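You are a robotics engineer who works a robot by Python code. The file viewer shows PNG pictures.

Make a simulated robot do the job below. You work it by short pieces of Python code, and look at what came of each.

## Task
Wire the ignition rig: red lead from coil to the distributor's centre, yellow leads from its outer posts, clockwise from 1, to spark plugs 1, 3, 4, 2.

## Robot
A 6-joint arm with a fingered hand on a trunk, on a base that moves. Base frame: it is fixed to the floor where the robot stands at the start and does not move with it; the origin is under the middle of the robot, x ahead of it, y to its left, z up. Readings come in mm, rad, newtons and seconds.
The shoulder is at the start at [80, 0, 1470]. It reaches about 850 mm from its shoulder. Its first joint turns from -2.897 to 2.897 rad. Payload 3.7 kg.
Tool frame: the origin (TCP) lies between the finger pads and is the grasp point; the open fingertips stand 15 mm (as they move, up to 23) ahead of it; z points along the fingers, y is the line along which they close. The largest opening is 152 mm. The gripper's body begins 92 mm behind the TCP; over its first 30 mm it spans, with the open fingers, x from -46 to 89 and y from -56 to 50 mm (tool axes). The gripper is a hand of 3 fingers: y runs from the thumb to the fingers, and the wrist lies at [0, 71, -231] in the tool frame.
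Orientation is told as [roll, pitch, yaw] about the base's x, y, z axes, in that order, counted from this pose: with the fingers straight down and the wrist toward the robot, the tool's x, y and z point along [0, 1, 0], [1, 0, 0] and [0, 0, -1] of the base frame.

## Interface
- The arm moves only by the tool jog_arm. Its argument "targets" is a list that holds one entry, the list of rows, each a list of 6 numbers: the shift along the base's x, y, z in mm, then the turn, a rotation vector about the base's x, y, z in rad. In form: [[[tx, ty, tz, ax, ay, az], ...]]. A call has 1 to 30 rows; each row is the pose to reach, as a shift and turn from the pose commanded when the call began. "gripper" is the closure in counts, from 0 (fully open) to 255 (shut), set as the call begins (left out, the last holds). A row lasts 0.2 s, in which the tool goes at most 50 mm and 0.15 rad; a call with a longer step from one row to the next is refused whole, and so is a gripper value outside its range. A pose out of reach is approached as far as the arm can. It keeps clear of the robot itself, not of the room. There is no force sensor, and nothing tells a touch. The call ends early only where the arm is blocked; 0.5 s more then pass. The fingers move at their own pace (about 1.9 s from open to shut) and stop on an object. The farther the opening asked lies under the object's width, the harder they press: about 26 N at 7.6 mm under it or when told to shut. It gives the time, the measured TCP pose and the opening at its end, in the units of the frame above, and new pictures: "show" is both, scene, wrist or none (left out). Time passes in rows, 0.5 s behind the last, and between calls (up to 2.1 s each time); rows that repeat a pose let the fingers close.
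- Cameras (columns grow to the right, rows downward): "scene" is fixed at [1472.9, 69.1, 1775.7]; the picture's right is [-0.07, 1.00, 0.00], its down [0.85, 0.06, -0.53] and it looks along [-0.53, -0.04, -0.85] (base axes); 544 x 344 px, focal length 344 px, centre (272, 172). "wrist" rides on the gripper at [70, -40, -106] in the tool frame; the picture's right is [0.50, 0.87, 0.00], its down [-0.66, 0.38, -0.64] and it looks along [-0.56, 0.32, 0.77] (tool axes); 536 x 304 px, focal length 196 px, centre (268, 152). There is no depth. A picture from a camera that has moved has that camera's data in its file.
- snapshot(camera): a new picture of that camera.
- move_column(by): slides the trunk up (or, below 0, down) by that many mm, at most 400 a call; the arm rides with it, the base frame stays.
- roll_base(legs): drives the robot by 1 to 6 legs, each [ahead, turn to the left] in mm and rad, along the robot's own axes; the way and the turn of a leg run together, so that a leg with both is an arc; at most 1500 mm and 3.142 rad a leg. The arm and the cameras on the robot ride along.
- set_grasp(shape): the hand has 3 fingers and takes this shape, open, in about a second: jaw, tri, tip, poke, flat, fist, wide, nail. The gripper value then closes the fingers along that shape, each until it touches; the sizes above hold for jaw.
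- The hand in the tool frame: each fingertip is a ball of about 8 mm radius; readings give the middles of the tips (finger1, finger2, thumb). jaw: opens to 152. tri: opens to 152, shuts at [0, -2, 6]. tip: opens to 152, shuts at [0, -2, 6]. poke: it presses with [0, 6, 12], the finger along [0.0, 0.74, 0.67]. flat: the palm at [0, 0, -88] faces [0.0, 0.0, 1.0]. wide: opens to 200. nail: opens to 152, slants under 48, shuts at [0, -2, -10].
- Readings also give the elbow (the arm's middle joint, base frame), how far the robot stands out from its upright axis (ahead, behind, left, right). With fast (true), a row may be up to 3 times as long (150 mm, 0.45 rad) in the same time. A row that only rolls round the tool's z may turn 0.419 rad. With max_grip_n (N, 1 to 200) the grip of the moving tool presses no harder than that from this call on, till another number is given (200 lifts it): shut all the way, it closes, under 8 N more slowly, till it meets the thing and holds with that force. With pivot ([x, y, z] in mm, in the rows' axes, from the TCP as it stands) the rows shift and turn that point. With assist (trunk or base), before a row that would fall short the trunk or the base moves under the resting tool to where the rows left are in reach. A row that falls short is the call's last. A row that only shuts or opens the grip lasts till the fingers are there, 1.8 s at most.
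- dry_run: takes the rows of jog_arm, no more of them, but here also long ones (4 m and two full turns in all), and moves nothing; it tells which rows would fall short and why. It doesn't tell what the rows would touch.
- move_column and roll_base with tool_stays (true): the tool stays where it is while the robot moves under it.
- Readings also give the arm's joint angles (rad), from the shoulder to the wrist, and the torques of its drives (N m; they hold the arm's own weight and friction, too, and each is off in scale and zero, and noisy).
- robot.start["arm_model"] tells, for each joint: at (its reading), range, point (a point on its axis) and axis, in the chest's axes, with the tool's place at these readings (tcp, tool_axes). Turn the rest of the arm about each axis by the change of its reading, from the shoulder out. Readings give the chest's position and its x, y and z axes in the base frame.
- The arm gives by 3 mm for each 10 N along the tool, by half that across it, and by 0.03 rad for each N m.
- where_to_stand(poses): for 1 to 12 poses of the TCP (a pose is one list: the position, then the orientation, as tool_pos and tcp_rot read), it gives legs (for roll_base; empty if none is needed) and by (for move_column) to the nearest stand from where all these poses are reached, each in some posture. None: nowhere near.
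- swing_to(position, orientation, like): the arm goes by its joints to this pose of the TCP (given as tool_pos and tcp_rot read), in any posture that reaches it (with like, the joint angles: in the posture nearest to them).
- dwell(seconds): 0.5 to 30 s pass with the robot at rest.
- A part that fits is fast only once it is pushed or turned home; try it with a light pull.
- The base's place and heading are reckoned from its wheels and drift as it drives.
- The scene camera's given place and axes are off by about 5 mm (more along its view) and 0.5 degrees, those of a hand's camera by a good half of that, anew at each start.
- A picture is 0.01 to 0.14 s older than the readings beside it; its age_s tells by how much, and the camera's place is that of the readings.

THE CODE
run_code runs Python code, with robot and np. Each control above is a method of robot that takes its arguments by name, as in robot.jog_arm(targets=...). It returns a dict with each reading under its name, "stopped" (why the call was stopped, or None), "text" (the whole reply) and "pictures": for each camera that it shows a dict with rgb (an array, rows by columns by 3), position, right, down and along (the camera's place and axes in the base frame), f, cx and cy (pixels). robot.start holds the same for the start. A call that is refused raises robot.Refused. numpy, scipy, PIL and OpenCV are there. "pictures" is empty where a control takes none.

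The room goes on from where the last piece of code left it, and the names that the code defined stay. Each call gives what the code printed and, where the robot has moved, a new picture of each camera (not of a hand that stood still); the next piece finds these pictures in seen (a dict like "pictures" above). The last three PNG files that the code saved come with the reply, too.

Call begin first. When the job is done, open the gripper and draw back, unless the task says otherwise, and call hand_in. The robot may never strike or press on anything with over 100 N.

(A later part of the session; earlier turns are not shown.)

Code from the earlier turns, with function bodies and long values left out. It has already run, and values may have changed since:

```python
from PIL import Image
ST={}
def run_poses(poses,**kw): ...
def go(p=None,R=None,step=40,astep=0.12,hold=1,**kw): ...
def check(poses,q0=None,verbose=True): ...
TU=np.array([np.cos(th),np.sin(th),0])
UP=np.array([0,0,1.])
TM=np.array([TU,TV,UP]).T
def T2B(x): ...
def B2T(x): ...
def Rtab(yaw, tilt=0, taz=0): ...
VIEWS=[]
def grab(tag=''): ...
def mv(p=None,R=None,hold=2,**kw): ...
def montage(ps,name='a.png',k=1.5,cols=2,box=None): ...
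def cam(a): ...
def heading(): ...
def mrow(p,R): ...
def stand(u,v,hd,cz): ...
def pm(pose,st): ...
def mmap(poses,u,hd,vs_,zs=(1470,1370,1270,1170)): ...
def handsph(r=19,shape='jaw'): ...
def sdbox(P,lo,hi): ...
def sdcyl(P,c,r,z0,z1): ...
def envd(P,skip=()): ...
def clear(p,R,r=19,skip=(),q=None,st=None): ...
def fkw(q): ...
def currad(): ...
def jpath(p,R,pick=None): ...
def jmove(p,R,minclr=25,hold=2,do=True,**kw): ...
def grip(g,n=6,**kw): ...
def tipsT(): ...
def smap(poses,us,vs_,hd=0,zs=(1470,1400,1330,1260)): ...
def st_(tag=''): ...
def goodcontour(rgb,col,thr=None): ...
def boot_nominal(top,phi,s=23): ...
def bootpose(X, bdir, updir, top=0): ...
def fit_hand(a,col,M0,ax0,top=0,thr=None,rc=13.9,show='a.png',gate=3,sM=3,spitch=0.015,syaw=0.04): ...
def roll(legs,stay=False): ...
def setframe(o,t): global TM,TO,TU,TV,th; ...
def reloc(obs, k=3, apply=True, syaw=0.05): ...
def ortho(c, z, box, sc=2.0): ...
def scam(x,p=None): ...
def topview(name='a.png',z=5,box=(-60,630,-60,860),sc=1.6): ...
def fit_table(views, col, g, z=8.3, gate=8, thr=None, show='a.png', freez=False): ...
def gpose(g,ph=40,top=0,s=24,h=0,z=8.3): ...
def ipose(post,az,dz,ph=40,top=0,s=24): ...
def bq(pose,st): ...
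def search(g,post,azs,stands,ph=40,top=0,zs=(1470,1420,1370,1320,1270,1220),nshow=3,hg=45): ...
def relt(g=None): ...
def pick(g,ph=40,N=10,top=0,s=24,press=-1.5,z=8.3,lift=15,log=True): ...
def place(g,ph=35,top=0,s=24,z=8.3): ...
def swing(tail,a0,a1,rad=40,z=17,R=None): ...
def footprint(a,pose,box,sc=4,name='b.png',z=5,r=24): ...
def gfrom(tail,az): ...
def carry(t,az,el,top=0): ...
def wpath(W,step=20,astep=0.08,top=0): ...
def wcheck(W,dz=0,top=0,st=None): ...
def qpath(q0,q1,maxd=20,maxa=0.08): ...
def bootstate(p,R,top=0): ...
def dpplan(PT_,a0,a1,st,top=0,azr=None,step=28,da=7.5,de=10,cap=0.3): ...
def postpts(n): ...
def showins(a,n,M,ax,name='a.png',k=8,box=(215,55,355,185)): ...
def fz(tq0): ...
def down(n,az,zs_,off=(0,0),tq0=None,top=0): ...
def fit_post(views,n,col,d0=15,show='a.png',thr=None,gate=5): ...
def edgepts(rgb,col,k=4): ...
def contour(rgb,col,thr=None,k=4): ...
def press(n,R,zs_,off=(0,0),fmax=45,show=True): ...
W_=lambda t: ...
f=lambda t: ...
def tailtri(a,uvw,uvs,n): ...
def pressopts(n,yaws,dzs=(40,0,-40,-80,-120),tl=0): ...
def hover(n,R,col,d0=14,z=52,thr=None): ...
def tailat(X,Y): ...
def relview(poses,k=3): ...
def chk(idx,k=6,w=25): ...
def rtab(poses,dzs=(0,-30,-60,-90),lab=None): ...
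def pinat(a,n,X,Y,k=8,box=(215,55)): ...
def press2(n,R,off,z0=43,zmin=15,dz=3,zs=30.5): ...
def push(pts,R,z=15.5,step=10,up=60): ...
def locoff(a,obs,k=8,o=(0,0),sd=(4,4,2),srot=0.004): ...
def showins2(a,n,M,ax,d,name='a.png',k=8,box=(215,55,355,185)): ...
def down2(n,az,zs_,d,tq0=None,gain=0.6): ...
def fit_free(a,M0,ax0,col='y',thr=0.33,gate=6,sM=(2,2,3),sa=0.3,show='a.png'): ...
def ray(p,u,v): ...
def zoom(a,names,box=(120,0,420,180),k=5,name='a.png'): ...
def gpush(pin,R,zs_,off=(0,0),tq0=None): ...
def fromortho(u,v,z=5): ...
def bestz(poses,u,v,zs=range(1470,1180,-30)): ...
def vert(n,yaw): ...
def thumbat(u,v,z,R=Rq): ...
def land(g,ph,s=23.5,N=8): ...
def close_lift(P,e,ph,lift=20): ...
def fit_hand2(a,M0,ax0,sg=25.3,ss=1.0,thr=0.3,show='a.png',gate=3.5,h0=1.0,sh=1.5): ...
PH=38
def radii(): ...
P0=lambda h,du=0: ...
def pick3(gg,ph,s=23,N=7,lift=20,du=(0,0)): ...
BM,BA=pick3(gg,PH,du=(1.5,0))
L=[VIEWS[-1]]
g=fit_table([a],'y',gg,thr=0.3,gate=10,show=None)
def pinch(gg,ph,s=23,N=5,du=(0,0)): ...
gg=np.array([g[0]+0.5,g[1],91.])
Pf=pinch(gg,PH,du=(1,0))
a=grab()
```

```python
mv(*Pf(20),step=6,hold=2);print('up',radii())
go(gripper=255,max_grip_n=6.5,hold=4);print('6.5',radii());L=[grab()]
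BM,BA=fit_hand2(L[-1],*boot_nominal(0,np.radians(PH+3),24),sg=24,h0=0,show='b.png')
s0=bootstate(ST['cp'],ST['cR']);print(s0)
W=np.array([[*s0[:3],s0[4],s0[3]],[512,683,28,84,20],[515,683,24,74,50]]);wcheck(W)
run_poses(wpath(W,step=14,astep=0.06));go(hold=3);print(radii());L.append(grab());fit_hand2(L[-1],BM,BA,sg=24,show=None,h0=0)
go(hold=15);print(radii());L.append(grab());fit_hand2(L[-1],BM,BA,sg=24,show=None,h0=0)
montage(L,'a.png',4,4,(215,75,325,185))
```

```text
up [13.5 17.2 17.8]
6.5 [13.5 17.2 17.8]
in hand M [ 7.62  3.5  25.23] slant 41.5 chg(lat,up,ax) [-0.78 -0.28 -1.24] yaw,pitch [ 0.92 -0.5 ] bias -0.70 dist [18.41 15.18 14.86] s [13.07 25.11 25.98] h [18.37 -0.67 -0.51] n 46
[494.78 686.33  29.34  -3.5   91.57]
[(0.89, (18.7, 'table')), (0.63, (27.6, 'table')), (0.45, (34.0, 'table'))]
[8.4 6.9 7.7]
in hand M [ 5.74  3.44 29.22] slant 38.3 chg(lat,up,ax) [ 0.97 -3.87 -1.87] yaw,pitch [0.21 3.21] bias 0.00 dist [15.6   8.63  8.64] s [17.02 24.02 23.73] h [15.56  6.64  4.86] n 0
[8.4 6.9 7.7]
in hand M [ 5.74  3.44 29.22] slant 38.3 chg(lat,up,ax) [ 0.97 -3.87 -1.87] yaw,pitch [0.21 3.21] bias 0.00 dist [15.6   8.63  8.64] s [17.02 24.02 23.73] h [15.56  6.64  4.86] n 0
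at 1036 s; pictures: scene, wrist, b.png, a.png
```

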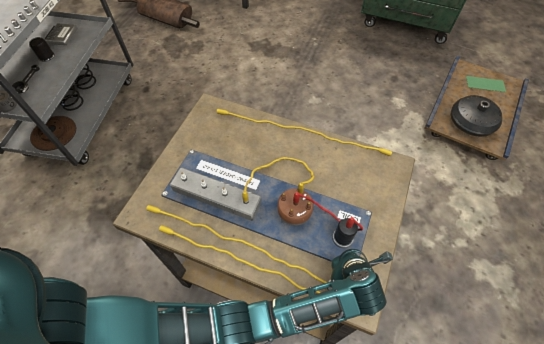

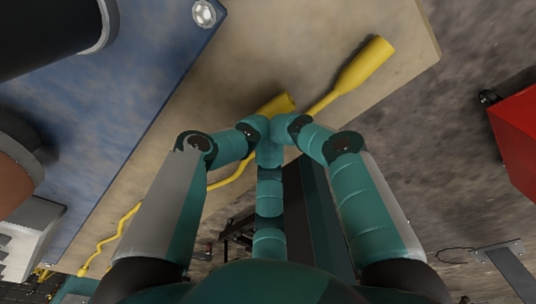

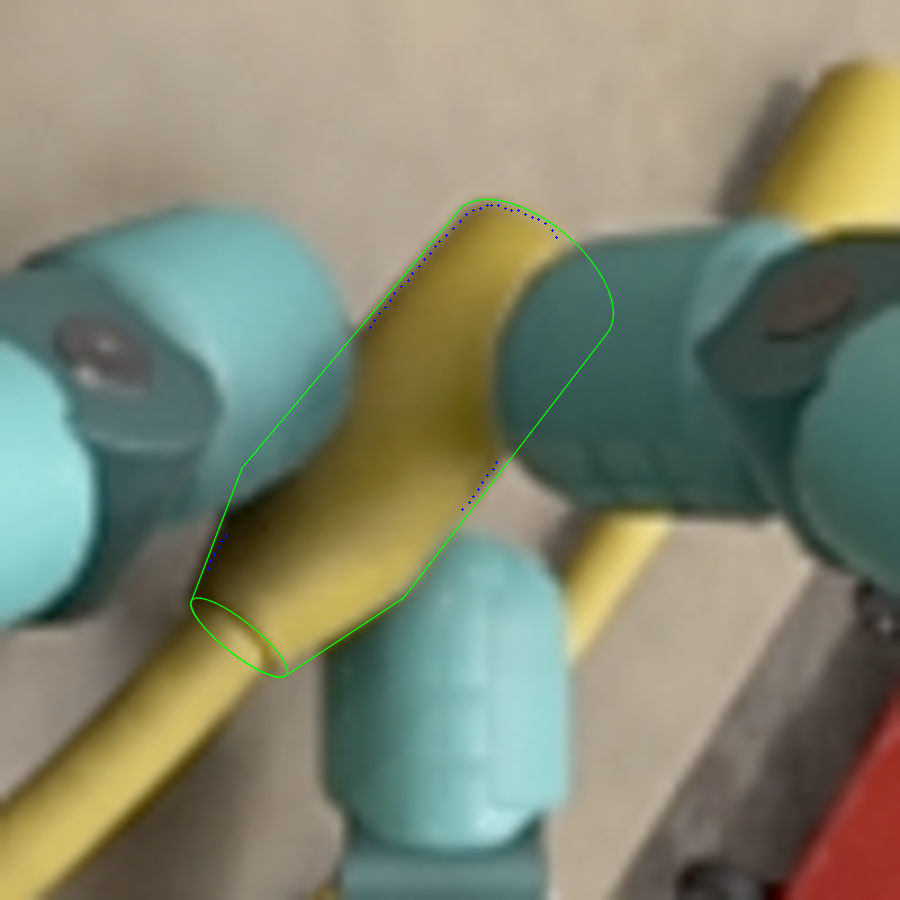

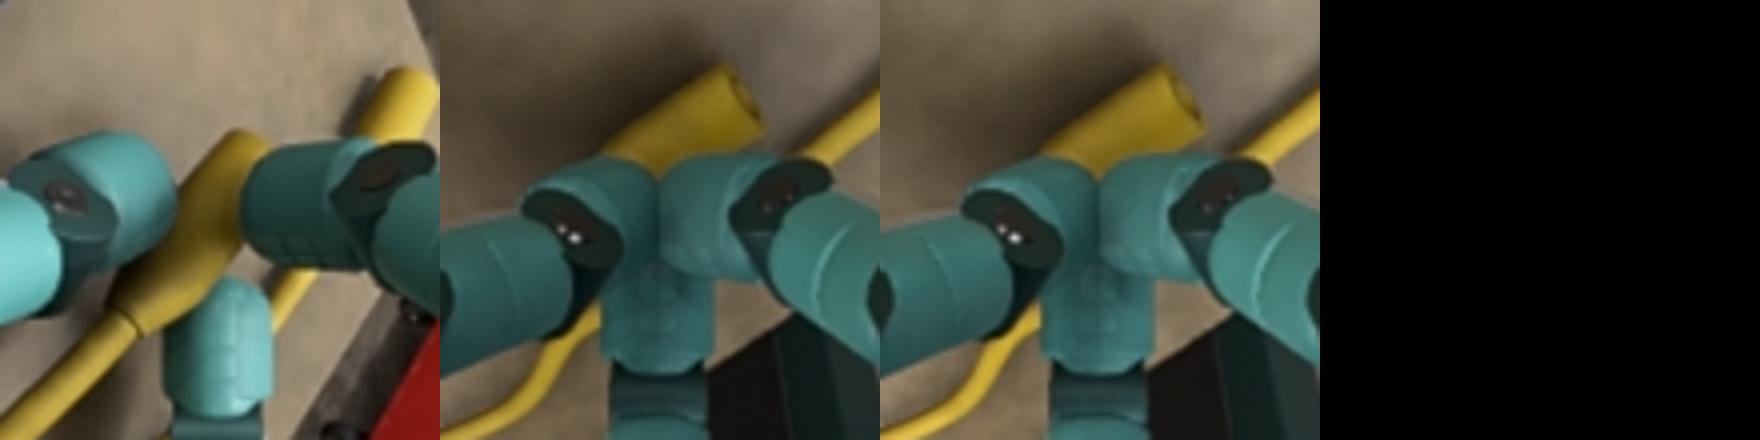

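```python
go(gripper=165,hold=4,max_grip_n=200)
mv(ST['cp']+UP*35,hold=0)
g=np.array([505,688,88.])
jmove(*gpose(g+[8,0,0],PH,h=65),gripper=165,hold=0)
mv(*gpose(g,PH,h=24),gripper=165,hold=3,step=12)
a=grab();g=fit_table([a],'y',g,thr=0.3,gate=14)
footprint(a,gpose(g,PH,s=25),(420,600,500,790));topview('c.png')
```

```text
jpath 9 clear (30.3, 'table', 12) box [509. 664.  53.] [512. 674.  83.] q [ 0.56  0.08  0.    1.83 -0.07 -1.15  1.81]
boot at [520.17 693.9 ] z 8.3 az 79.2 n [106] rms 0.32
at 1042 s; pictures: scene, wrist, a.png, b.png, c.png
```

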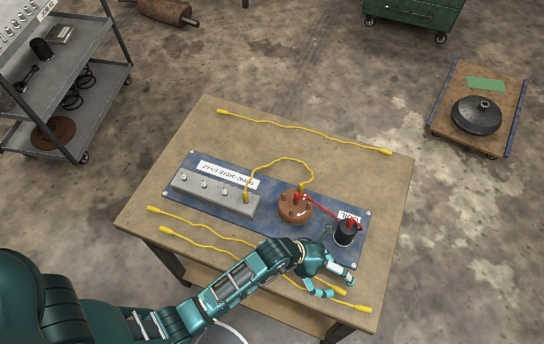

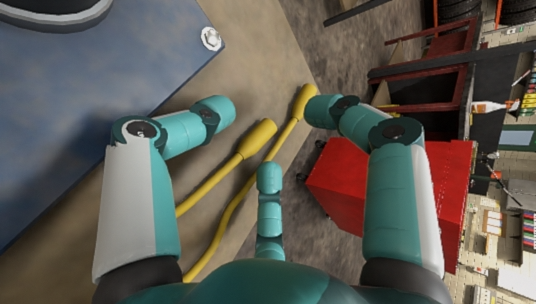

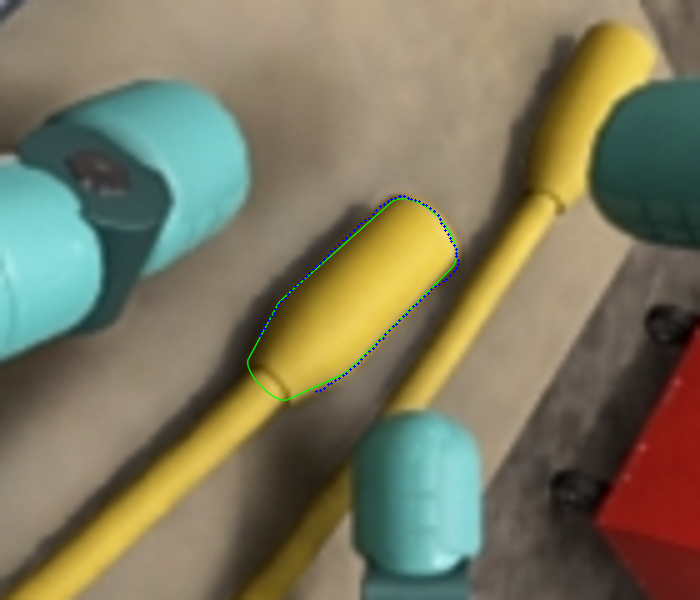

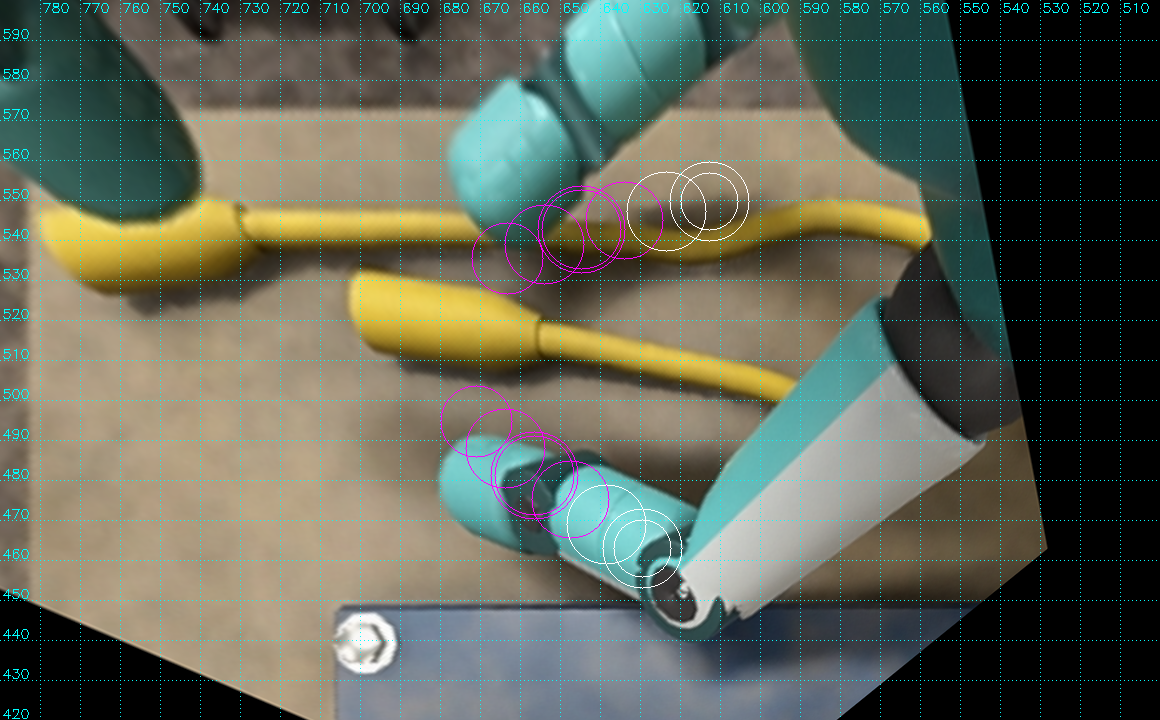

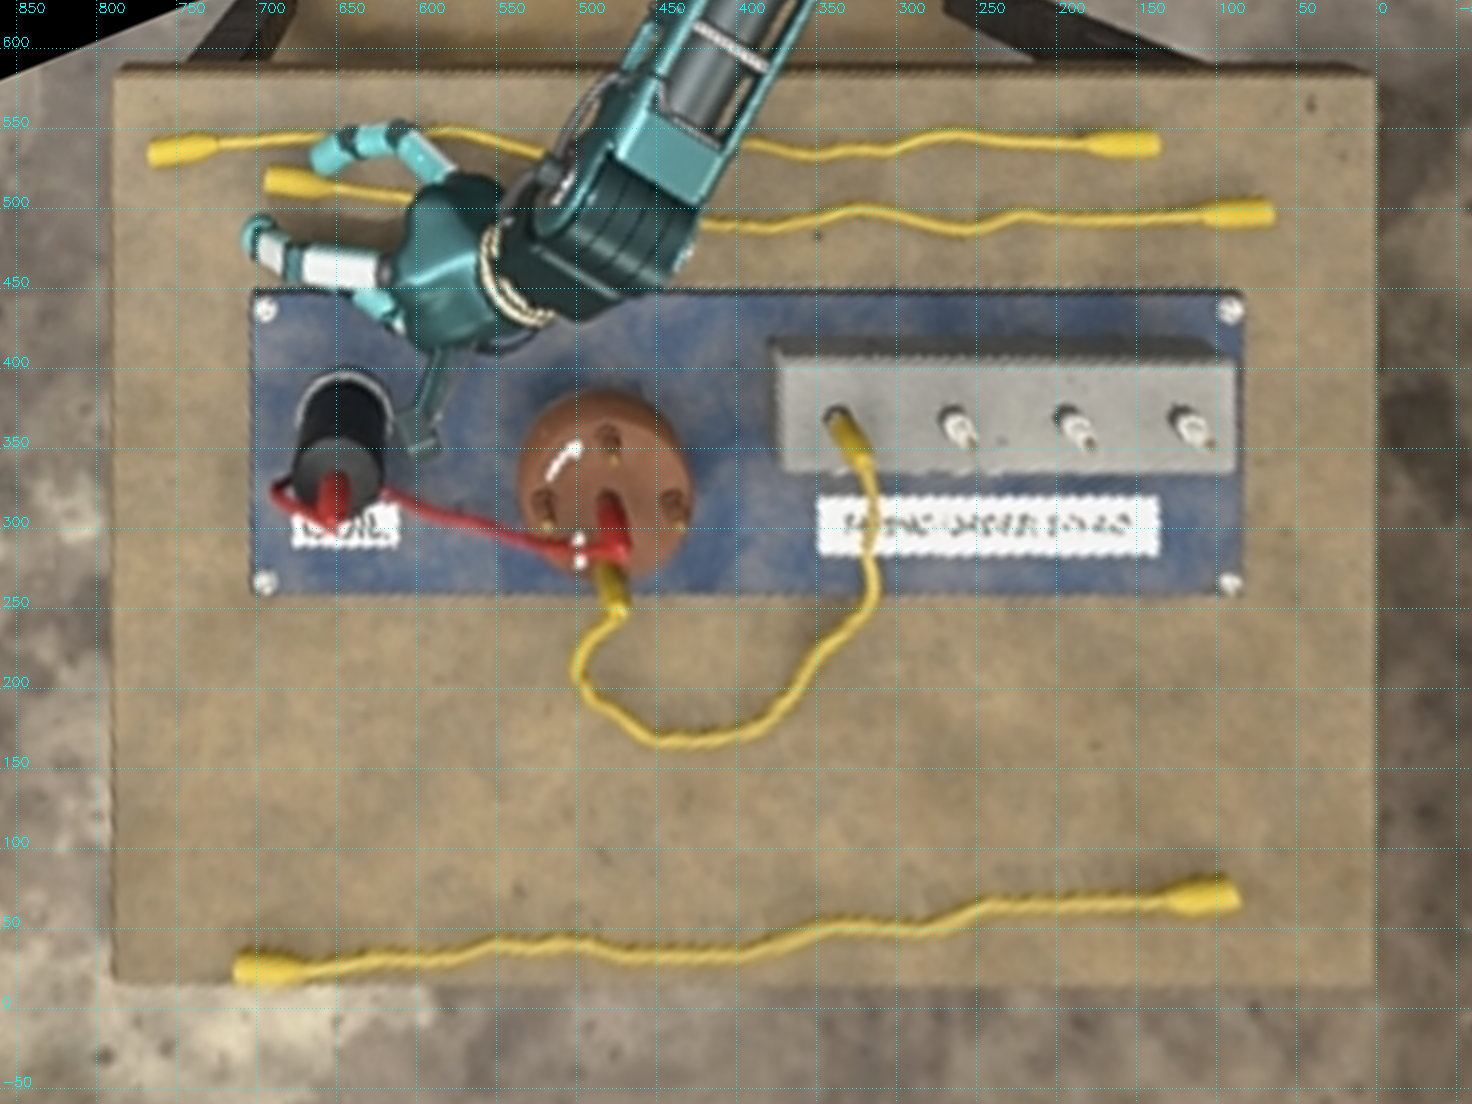

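```python
mv(*gpose(g,PH,h=70),step=15,hold=0)
Rq=Rtab(0.0)
jmove(thumbat(527,640,75),Rq,gripper=90,hold=4)
tp=np.array(ST['r']['fingertips'])
def tpush(pts,z=9.5,up=50):
    mv(thumbat(*pts[0],25),Rq,step=15,hold=1)
    e=((ST['cp']-ST['p'])@TM)*np.array([1,1,0.])*0.7
    mv(thumbat(*(np.array(pts[0])+e[:2]),z),Rq,step=4,hold=1);print('down',tipsT()[2].round(1))
    for p in pts[1:]:mv(thumbat(*p,z-0.7),Rq,step=4,hold=0)
    go(hold=1);print('end',tipsT()[2].round(1))
    dd=np.array(pts[-1],float)-pts[-2];dd/=np.linalg.norm(dd)
    mv(thumbat(*(pts[-1]-dd*5),z+3),Rq,step=5,hold=0);mv(thumbat(*(pts[-1]-dd*6),up),Rq,step=15,hold=2)
tpush([(527,640),(503,640)],up=80)
a=grab();Image.fromarray(ortho(cam(a),5,(420,600,500,790),4)).save('a.png')
```

```text
jpath 10 clear (39.1, 'table', 12) box [526. 639.  61.] [584. 671.  80.] q [ 1.03  0.24  0.    1.84  0.59 -1.66  2.29]
down [528.  641.9  10.2]
end [502.8 640.    8. ]
at 1053 s; pictures: scene, wrist, a.png
```

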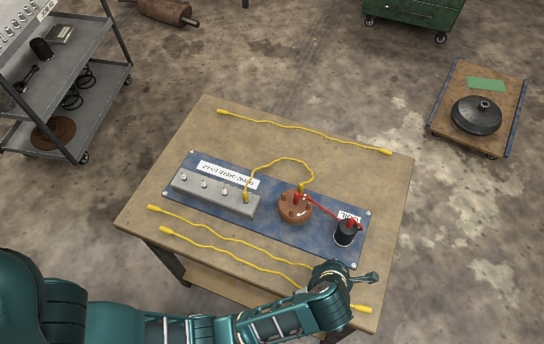

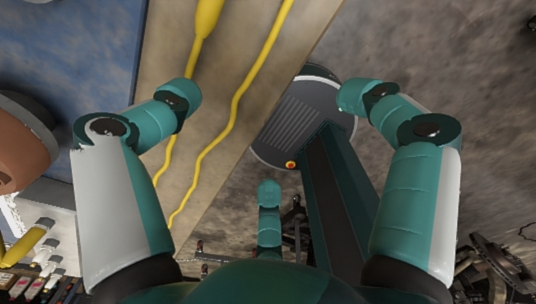

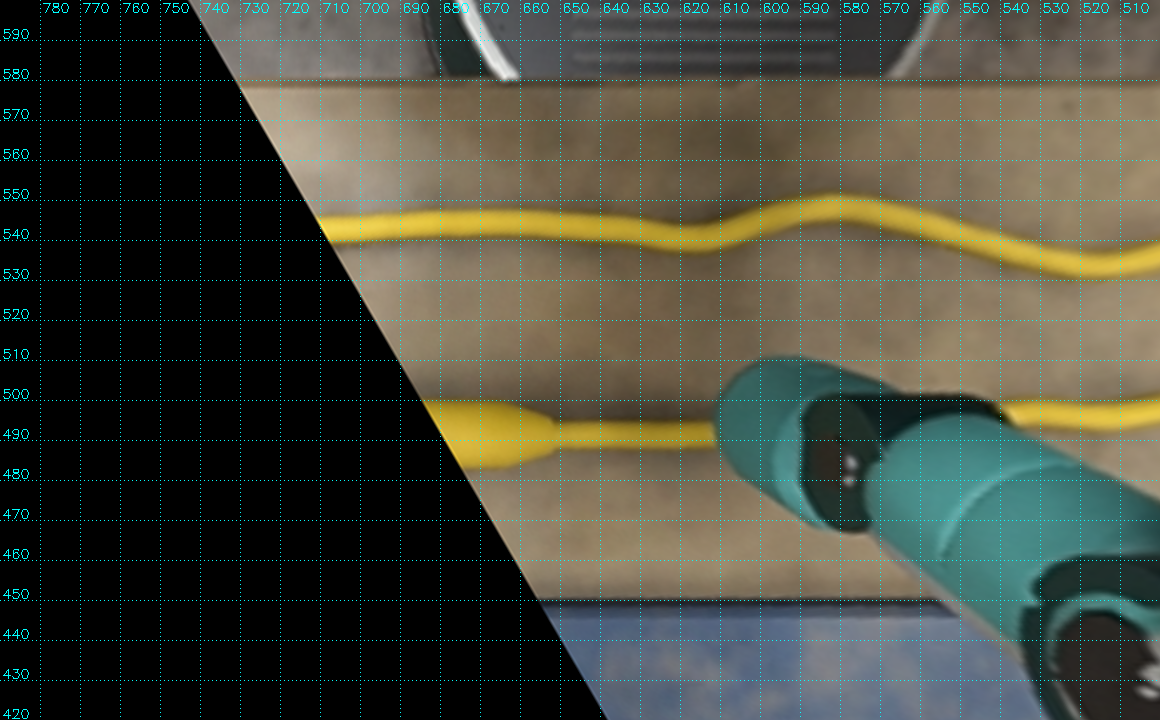

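```python
g=np.array([492,693,90.])
go(gripper=165,hold=2)
jmove(*gpose(g+[15,0,0],PH,h=65),gripper=165,hold=0)
mv(*gpose(g,PH,h=24),gripper=165,hold=3,step=12)
a=grab();g=fit_table([a],'y',g,thr=0.3,gate=10,show=None)
gg=np.array([g[0]+1.5,g[1],91.5])
print(clear(*gpose(gg,PH,s=25),22,skip=('table',)),clear(*gpose(gg,PH,s=25,h=20),22,skip=('table','plate')))
def pinch(gg,ph,s=25,N=5.5,du=(0,0),hl=-1.5):
    P=lambda h,e=np.zeros(2):gpose(gg+[*e,0],ph,0,s,h)
    mv(*P(14),gripper=198,hold=3,step=10,max_grip_n=200)
    mv(*P(4),hold=1,step=5,max_grip_n=8);print('4',radii(),tipsT()[:,2].round(1))
    e=((ST['cp']-ST['p'])@TM)[:2]*0.6+du
    mv(*P(1,e),gripper=209,hold=5);print('209',radii(),tipsT()[:,2].round(1))
    mv(*P(hl,e),hold=1);print('low',radii(),tipsT()[:,2].round(1),((ST['p']-ST['cp'])@TM).round(1))
    go(gripper=255,max_grip_n=N,hold=9);print('shut',radii(),tipsT()[:,2].round(1))
    return (lambda h,dv=(0,0):P(h,e+dv))
Pf=pinch(gg,PH,du=(1,0))
mv(*Pf(6,(0,-1)),step=4,hold=0);mv(*Pf(20,(2,-12)),step=6,hold=1);print('up',radii())
go(gripper=255,max_grip_n=9,hold=4);print('9',radii());a=grab()
BM,BA=fit_hand2(a,*boot_nominal(0,np.radians(PH+2),26),sg=26,h0=0)
```

```text
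jpath 10 clear (39.6, 'table', 12) box [507. 644.  64.] [560. 670.  83.] q [ 0.58  0.09  0.    1.81 -0.03 -1.15  1.75]
boot at [491.12 694.7 ] z 8.3 az 88.5 n [115] rms 0.22
(1.1, 'plate', 28) (34.2, 'CO', 38)
4 [25.5 25.3 24.7] [39.1  9.3  9.1]
209 [21.1 22.4 21.3] [32.6  7.5  7.8]
low [21.6 22.4 19.9] [32.8  6.9  7.8] [-0.2  0.   2.7]
shut [ 8.2 17.7 15.2] [21.4  7.5  8.5]
up [6.5 9.7 9.4]
9 [6.5 7.4 7.4]
in hand M [ 3.92 -5.2  33.92] slant 27.8 chg(lat,up,ax) [ -6.47 -11.22  -1.04] yaw,pitch [-0.11 12.38] bias -0.17 dist [18.52 15.94  8.67] s [21.14 26.88 25.87] h [17.6   9.26  8.66] n 43
at 1069 s; pictures: scene, wrist, a.png
```

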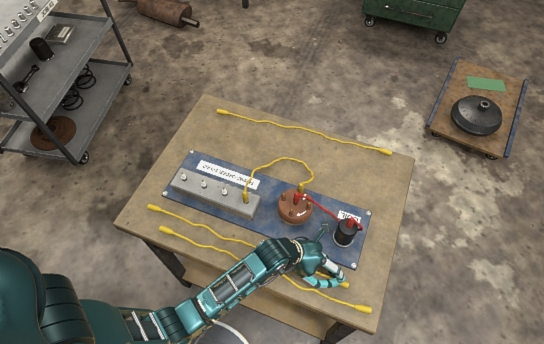

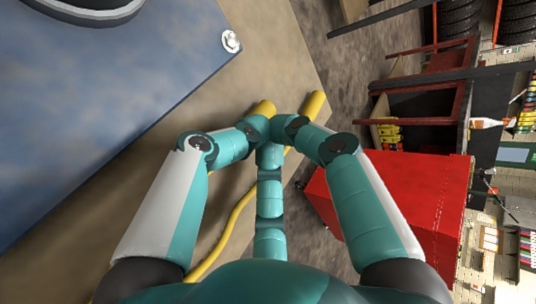

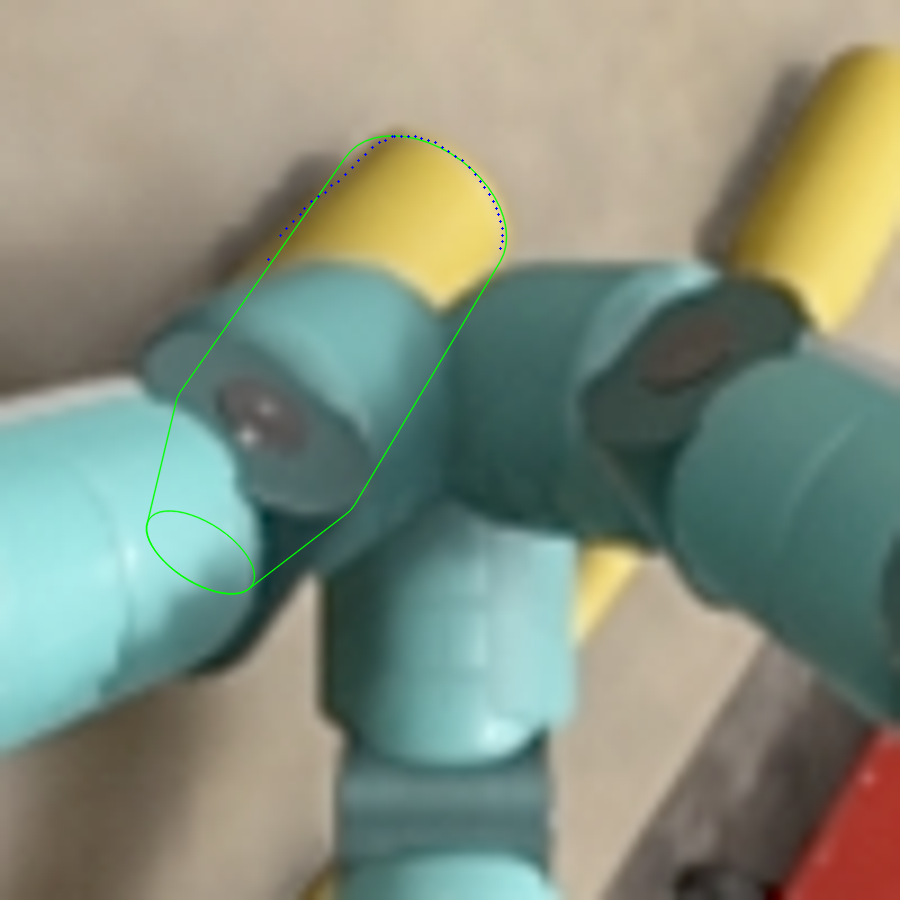

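```python
def pinch(gg,ph,s=25,N=5,du=(0,0),hl=0.0):
    P=lambda h,e=np.zeros(2):gpose(gg+[*e,0],ph,0,s,h)
    mv(*P(14),gripper=198,hold=3,step=10,max_grip_n=200)
    mv(*P(5),hold=1,step=5,max_grip_n=8);print('5',radii(),tipsT()[:,2].round(1))
    e=((ST['cp']-ST['p'])@TM)[:2]*0.6+du
    mv(*P(2.5,e),gripper=211,hold=6);print('211',radii(),tipsT()[:,2].round(1))
    mv(*P(hl,e),hold=2);print('low',radii(),tipsT()[:,2].round(1),((ST['p']-ST['cp'])@TM).round(1))
    go(gripper=255,max_grip_n=N,hold=8);print('shut',radii(),tipsT()[:,2].round(1))
    return (lambda h,dv=(0,0):P(h,e+dv))
go(gripper=165,hold=4,max_grip_n=200)
g=np.array([493,690,90.])
mv(*gpose(g,PH,h=24),hold=2,step=12)
a=grab();g=fit_table([a],'y',g,thr=0.3,gate=10,show=None)
gg=np.array([g[0]+1.0,g[1],91.5])
Pf=pinch(gg,PH,du=(1,0))
a=grab();zoom(a,[],(215,75,325,185),7)
```

```text
boot at [496.92 694.72] z 8.3 az 87.9 n [112] rms 0.16
5 [24.8 25.8 24.8] [39.9 10.5  9.7]
211 [20.6 21.  21. ] [33.4  9.6  8.9]
low [20.6 21.  21. ] [32.1  8.2  7.6] [-0.3  0.6  1.3]
shut [ 7.9 17.  17.9] [22.3  9.   9. ]
at 1079 s; pictures: scene, wrist, a.png
```

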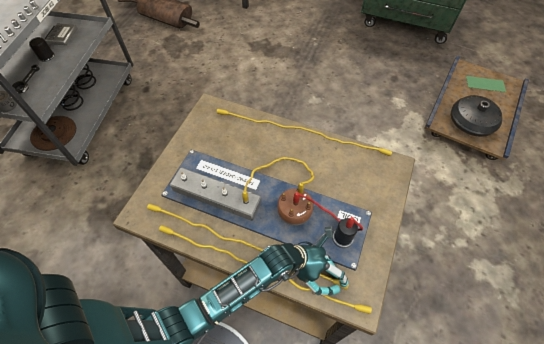

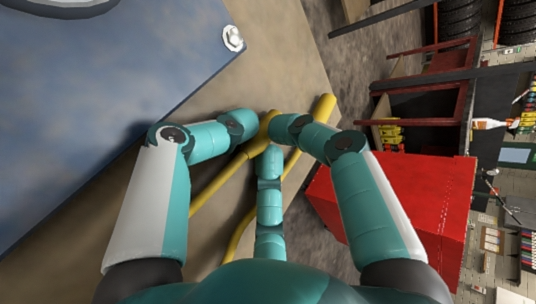

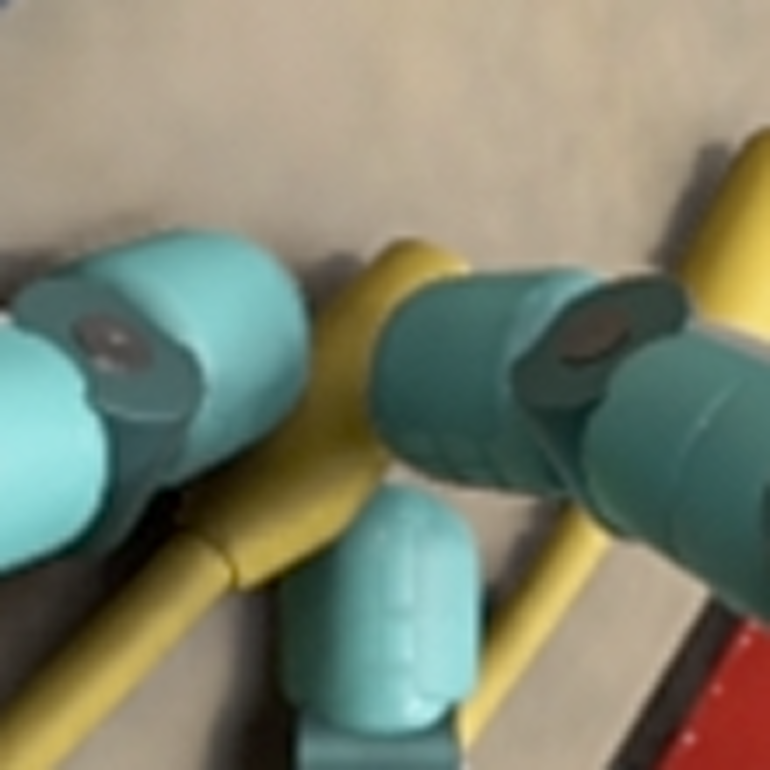

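```python
def pinch2(P,N=5,hl=-2.0):
    mv(*P(3.5),hold=1,step=4,gripper=205,max_grip_n=8);go(hold=2)
    go(gripper=218,hold=8,max_grip_n=5);print('218',radii(),tipsT()[:,2].round(1))
    mv(*P(hl),hold=2,step=3);print('low',radii(),tipsT()[:,2].round(1),((ST['p']-ST['cp'])@TM).round(1))
    go(gripper=255,max_grip_n=N,hold=6);print('shut',radii(),tipsT()[:,2].round(1))
go(gripper=205,hold=3,max_grip_n=8)
pinch2(Pf)
a=grab();zoom(a,[],(215,75,325,185),7)
```

```text
218 [13.8 16.4 18.5] [28.8 12.5 10.5]
low [14.9 17.2 18.5] [25.9  6.7  7.4] [0.3 0.2 1.2]
shut [ 8.2 16.2 16.4] [22.   7.8  7.5]
at 1088 s; pictures: scene, wrist, a.png
```

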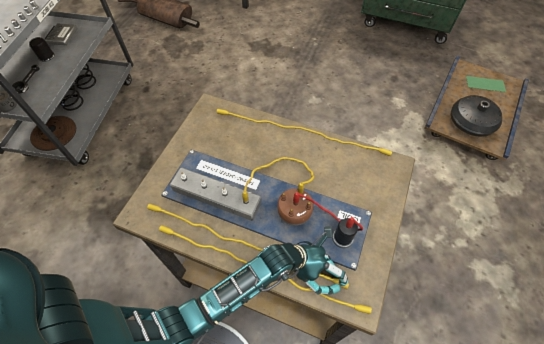

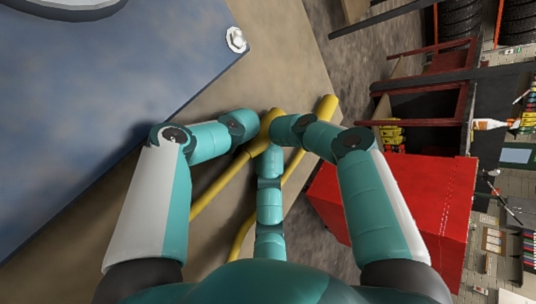

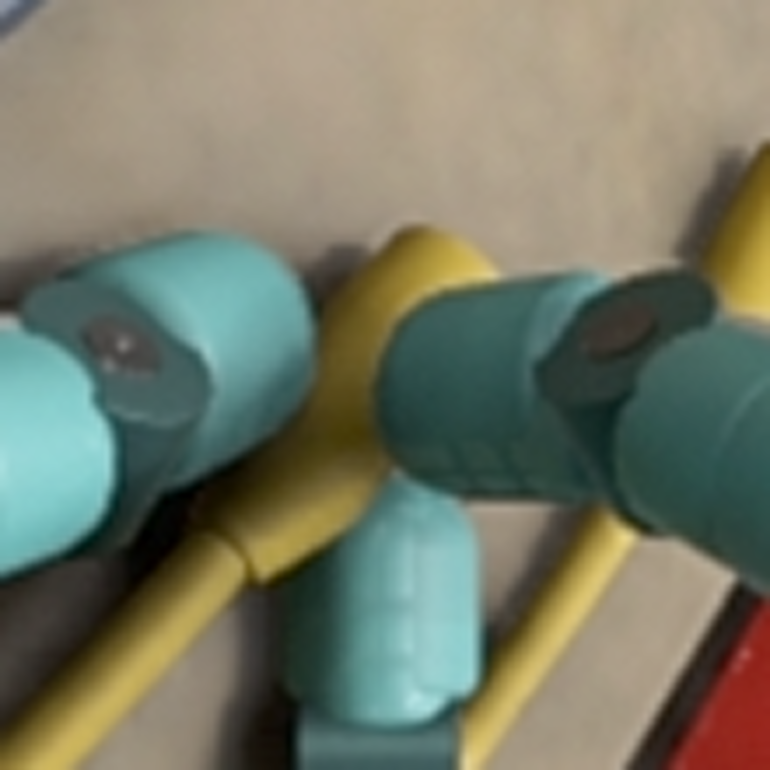

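```python
def pinch3(P,hl=-2.0):
    mv(*P(3.5),hold=1,step=4,gripper=205,max_grip_n=8);go(hold=2)
    go(gripper=219,hold=10,max_grip_n=3);print('219',radii(),tipsT()[:,2].round(1))
    mv(*P(hl),hold=3,step=3);print('low',radii(),tipsT()[:,2].round(1),((ST['p']-ST['cp'])@TM).round(1))
    go(gripper=255,max_grip_n=2.5,hold=3);print('2.5N',radii(),tipsT()[:,2].round(1))
    if radii()[0]<11:print('top finger in');return False
    mv(*P(4),hold=1,step=4);print('off',radii(),tipsT()[:,2].round(1))
    go(gripper=255,max_grip_n=6,hold=3);print('6N',radii(),tipsT()[:,2].round(1))
    return True
go(gripper=205,hold=3,max_grip_n=8)
ok=pinch3(Pf)
a=grab();zoom(a,[],(215,75,325,185),7)
```

```text
219 [16.4 17.6 18.6] [30.4 10.8  9.8]
low [16.4 17.7 17.1] [27.   7.4  8.2] [-1.4 -0.7  1.7]
2.5N [13.5 17.2 17.2] [25.   7.   7.4]
off [13.5 17.2 17.4] [29.3 11.5 12.1]
6N [13.5 16.6 17.4] [29.2 11.6 12. ]
at 1099 s; pictures: scene, wrist, a.png
```

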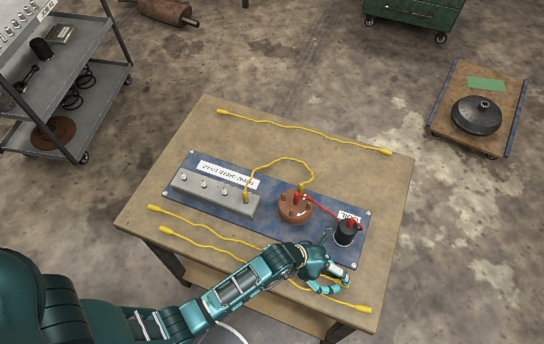

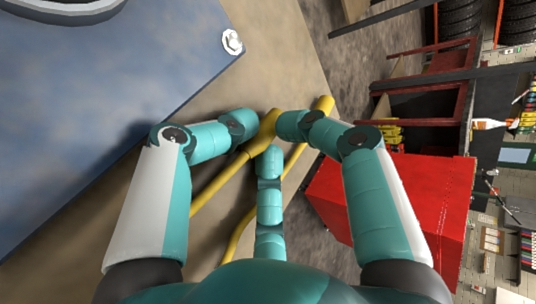

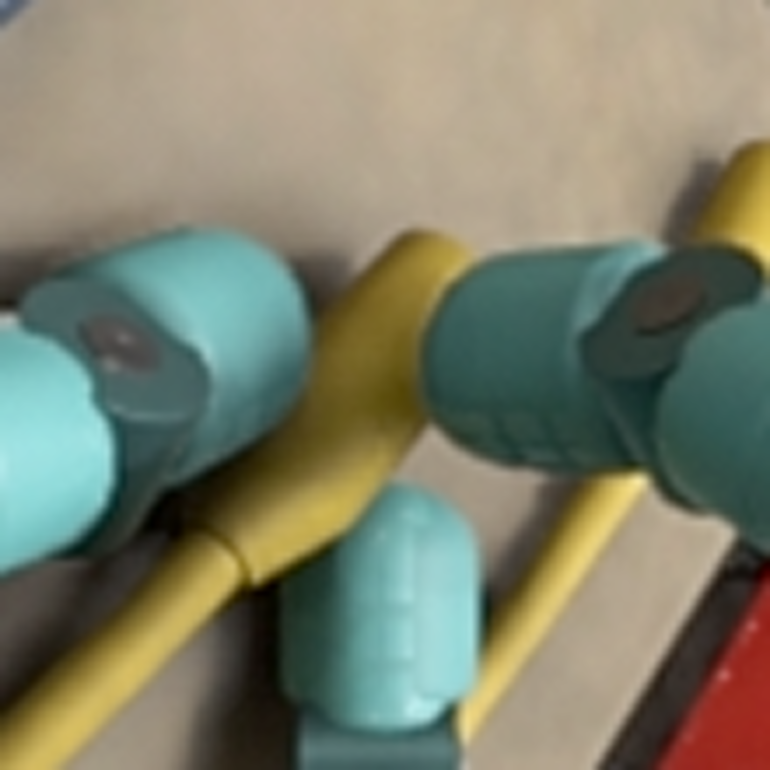

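```python
go(gripper=255,max_grip_n=9,hold=4);print('9N',radii())
mv(*Pf(22,(0,-14)),step=5,hold=2);print('up',radii());L=[grab()]
BM,BA=fit_hand2(L[-1],*boot_nominal(0,np.radians(PH+2),26),sg=26,h0=-0.5,show='b.png')
def t2m(w):
    az,el=np.radians(w[3]),np.radians(w[4]);return np.r_[np.array(w[:3],float)+41*np.array([np.cos(el)*np.cos(az),np.cos(el)*np.sin(az),-np.sin(el)]),w[3],w[4]]
def tailstate():
    s_=bootstate(ST['cp'],ST['cR']);return np.r_[B2T(ST['cp']+ST['cR']@(BM+41*BA)),s_[4],s_[3]]
def tpath(Wt,step=12,astep=0.06):
    Wt=np.array(Wt,float);out=[]
    for a_,b_ in zip(Wt,Wt[1:]):
        n=int(np.ceil(max(np.linalg.norm(b_[:3]-a_[:3])/step,np.radians(np.linalg.norm(b_[3:]-a_[3:]))/astep,1)))
        out+=[t2m(a_+(b_-a_)*k/n) for k in range(1,n+1)]
    return [carry(w[:3],w[3],w[4]) for w in out]
def pcheck(Ps,r=17,skip=()):
    Q=check(Ps);cl=[clear(*P,r,skip=skip,q=q)[:2] for P,q in zip(Ps,Q)] if Q is not None else None
    if cl:print('clear min',min(cl),'excl. table',min([clear(*P,r,skip=tuple(skip)+('table','plate'),q=q)[:2] for P,q in zip(Ps,Q)]))
    return Q is not None
t0_=tailstate();print(t0_)
Ps=tpath([t0_,[500,622,45,88,15],[500,612,58,82,40]]);pcheck(Ps)
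```

```text
9N [11.6 16.6 16.5]
up [11.6 16.6 16.5]
in hand M [ 7.86  4.6  25.58] slant 42.9 chg(lat,up,ax) [0.05 0.51 0.01] yaw,pitch [-0.75 -2.88] bias -0.75 dist [16.66 14.53 14.07] s [14.25 26.46 26.43] h [16.66  0.35  0.98] n 38
[498.47 640.65  28.23  91.04  -4.88]
ok; min margin 0.42 end [ 0.83  0.34  0.    1.6   0.57 -1.58  1.99]
clear min (22.7, 'table') excl. table (34.7, 'CO')
at 1101 s; pictures: scene, wrist, b.png
```

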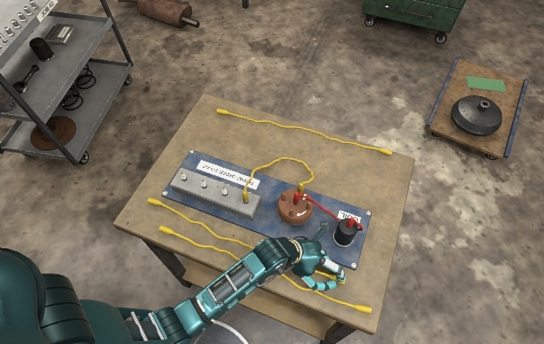

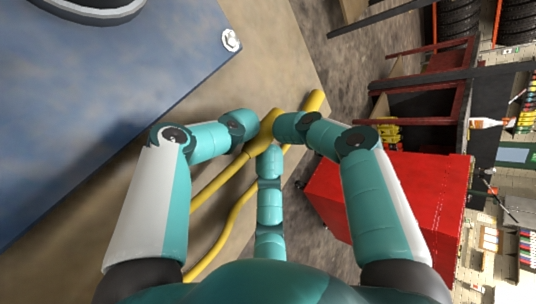

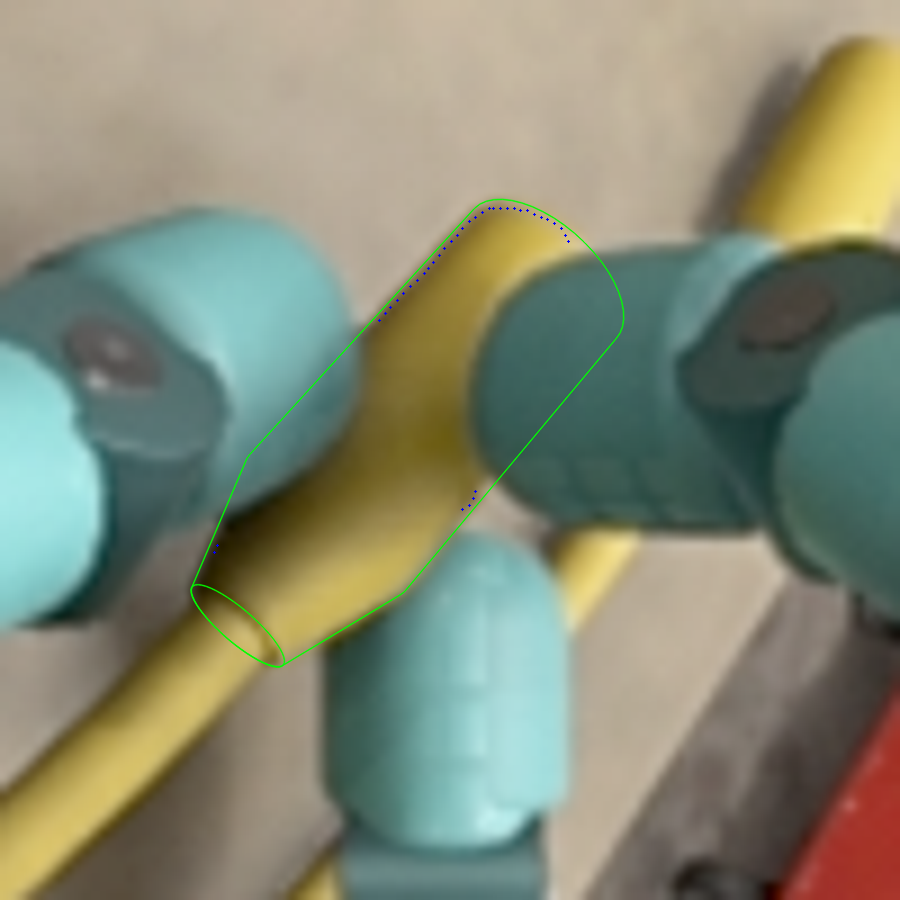

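```python
go(gripper=255,max_grip_n=8.5,hold=1)
L=[]
def stepwise(Ps,n=3,rmin=14):
    L=[]
    for i in range(0,len(Ps),n):
        ch=Ps[i:i+n];run_poses(ch);a=grab();L.append(a);r_=radii();print(tailstate().round(),r_)
        if r_[1:].mean()<15.2 or r_[0]<8:print('grip changing');break
    return L
L=stepwise(Ps,3)
montage(L,'a.png',4,4,(215,75,325,185))
```

```text
[499. 631.  37.  90.   5.] [11.6 16.6 16.5]
[500. 622.  45.  88.  15.] [11.6 15.9 16.5]
[500. 618.  50.  86.  24.] [11.3 15.9 16.5]
[500. 615.  55.  84.  34.] [11.4 11.7 12. ]
grip changing
at 1107 s; pictures: scene, wrist, a.png
```

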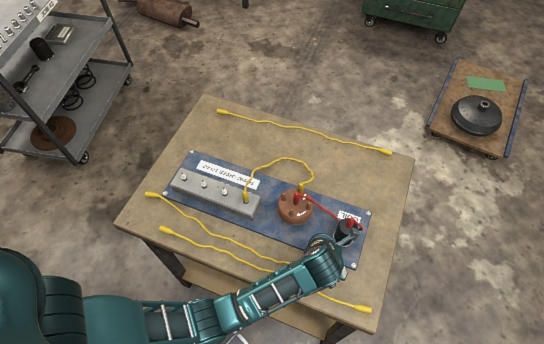

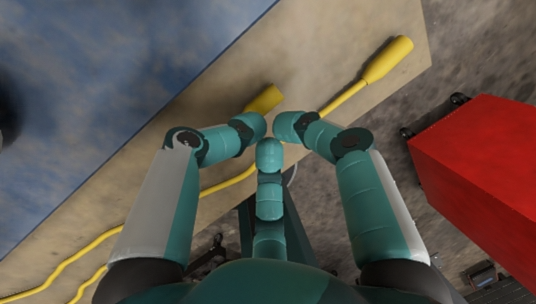

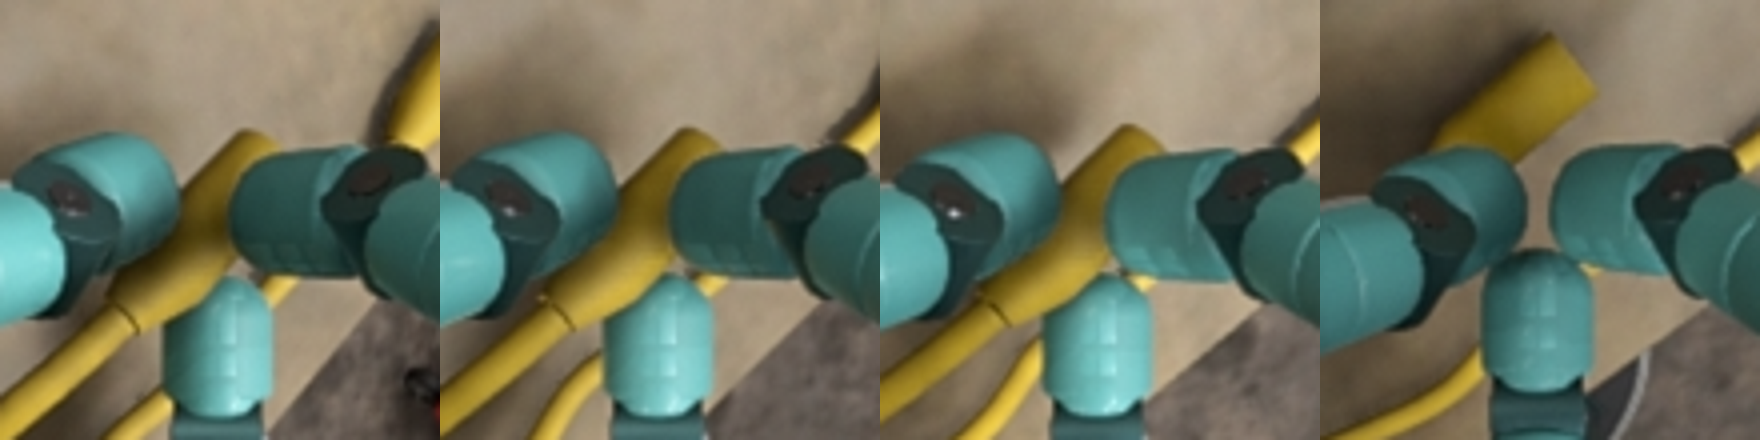

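```python
go(gripper=120,hold=3,max_grip_n=200)
mv(ST['cp']+UP*50+TU*15,hold=0)
jmove(T2B([520,640,125]),Rtab(0.5),gripper=60)
a=grab();Image.fromarray(ortho(cam(a),5,(400,600,450,800),4)).save('a.png')
topview('b.png')
montage(L[:3],'c.png',3,3,(130,100,330,300))
```

```text
jpath 3 clear (66.1, 'coil', 26) box [517. 635. 109.] [520. 640. 125.] q [ 0.93  0.47  0.    1.65  0.74 -1.9   2.04]
at 1111 s; pictures: scene, wrist, a.png, b.png, c.png
```

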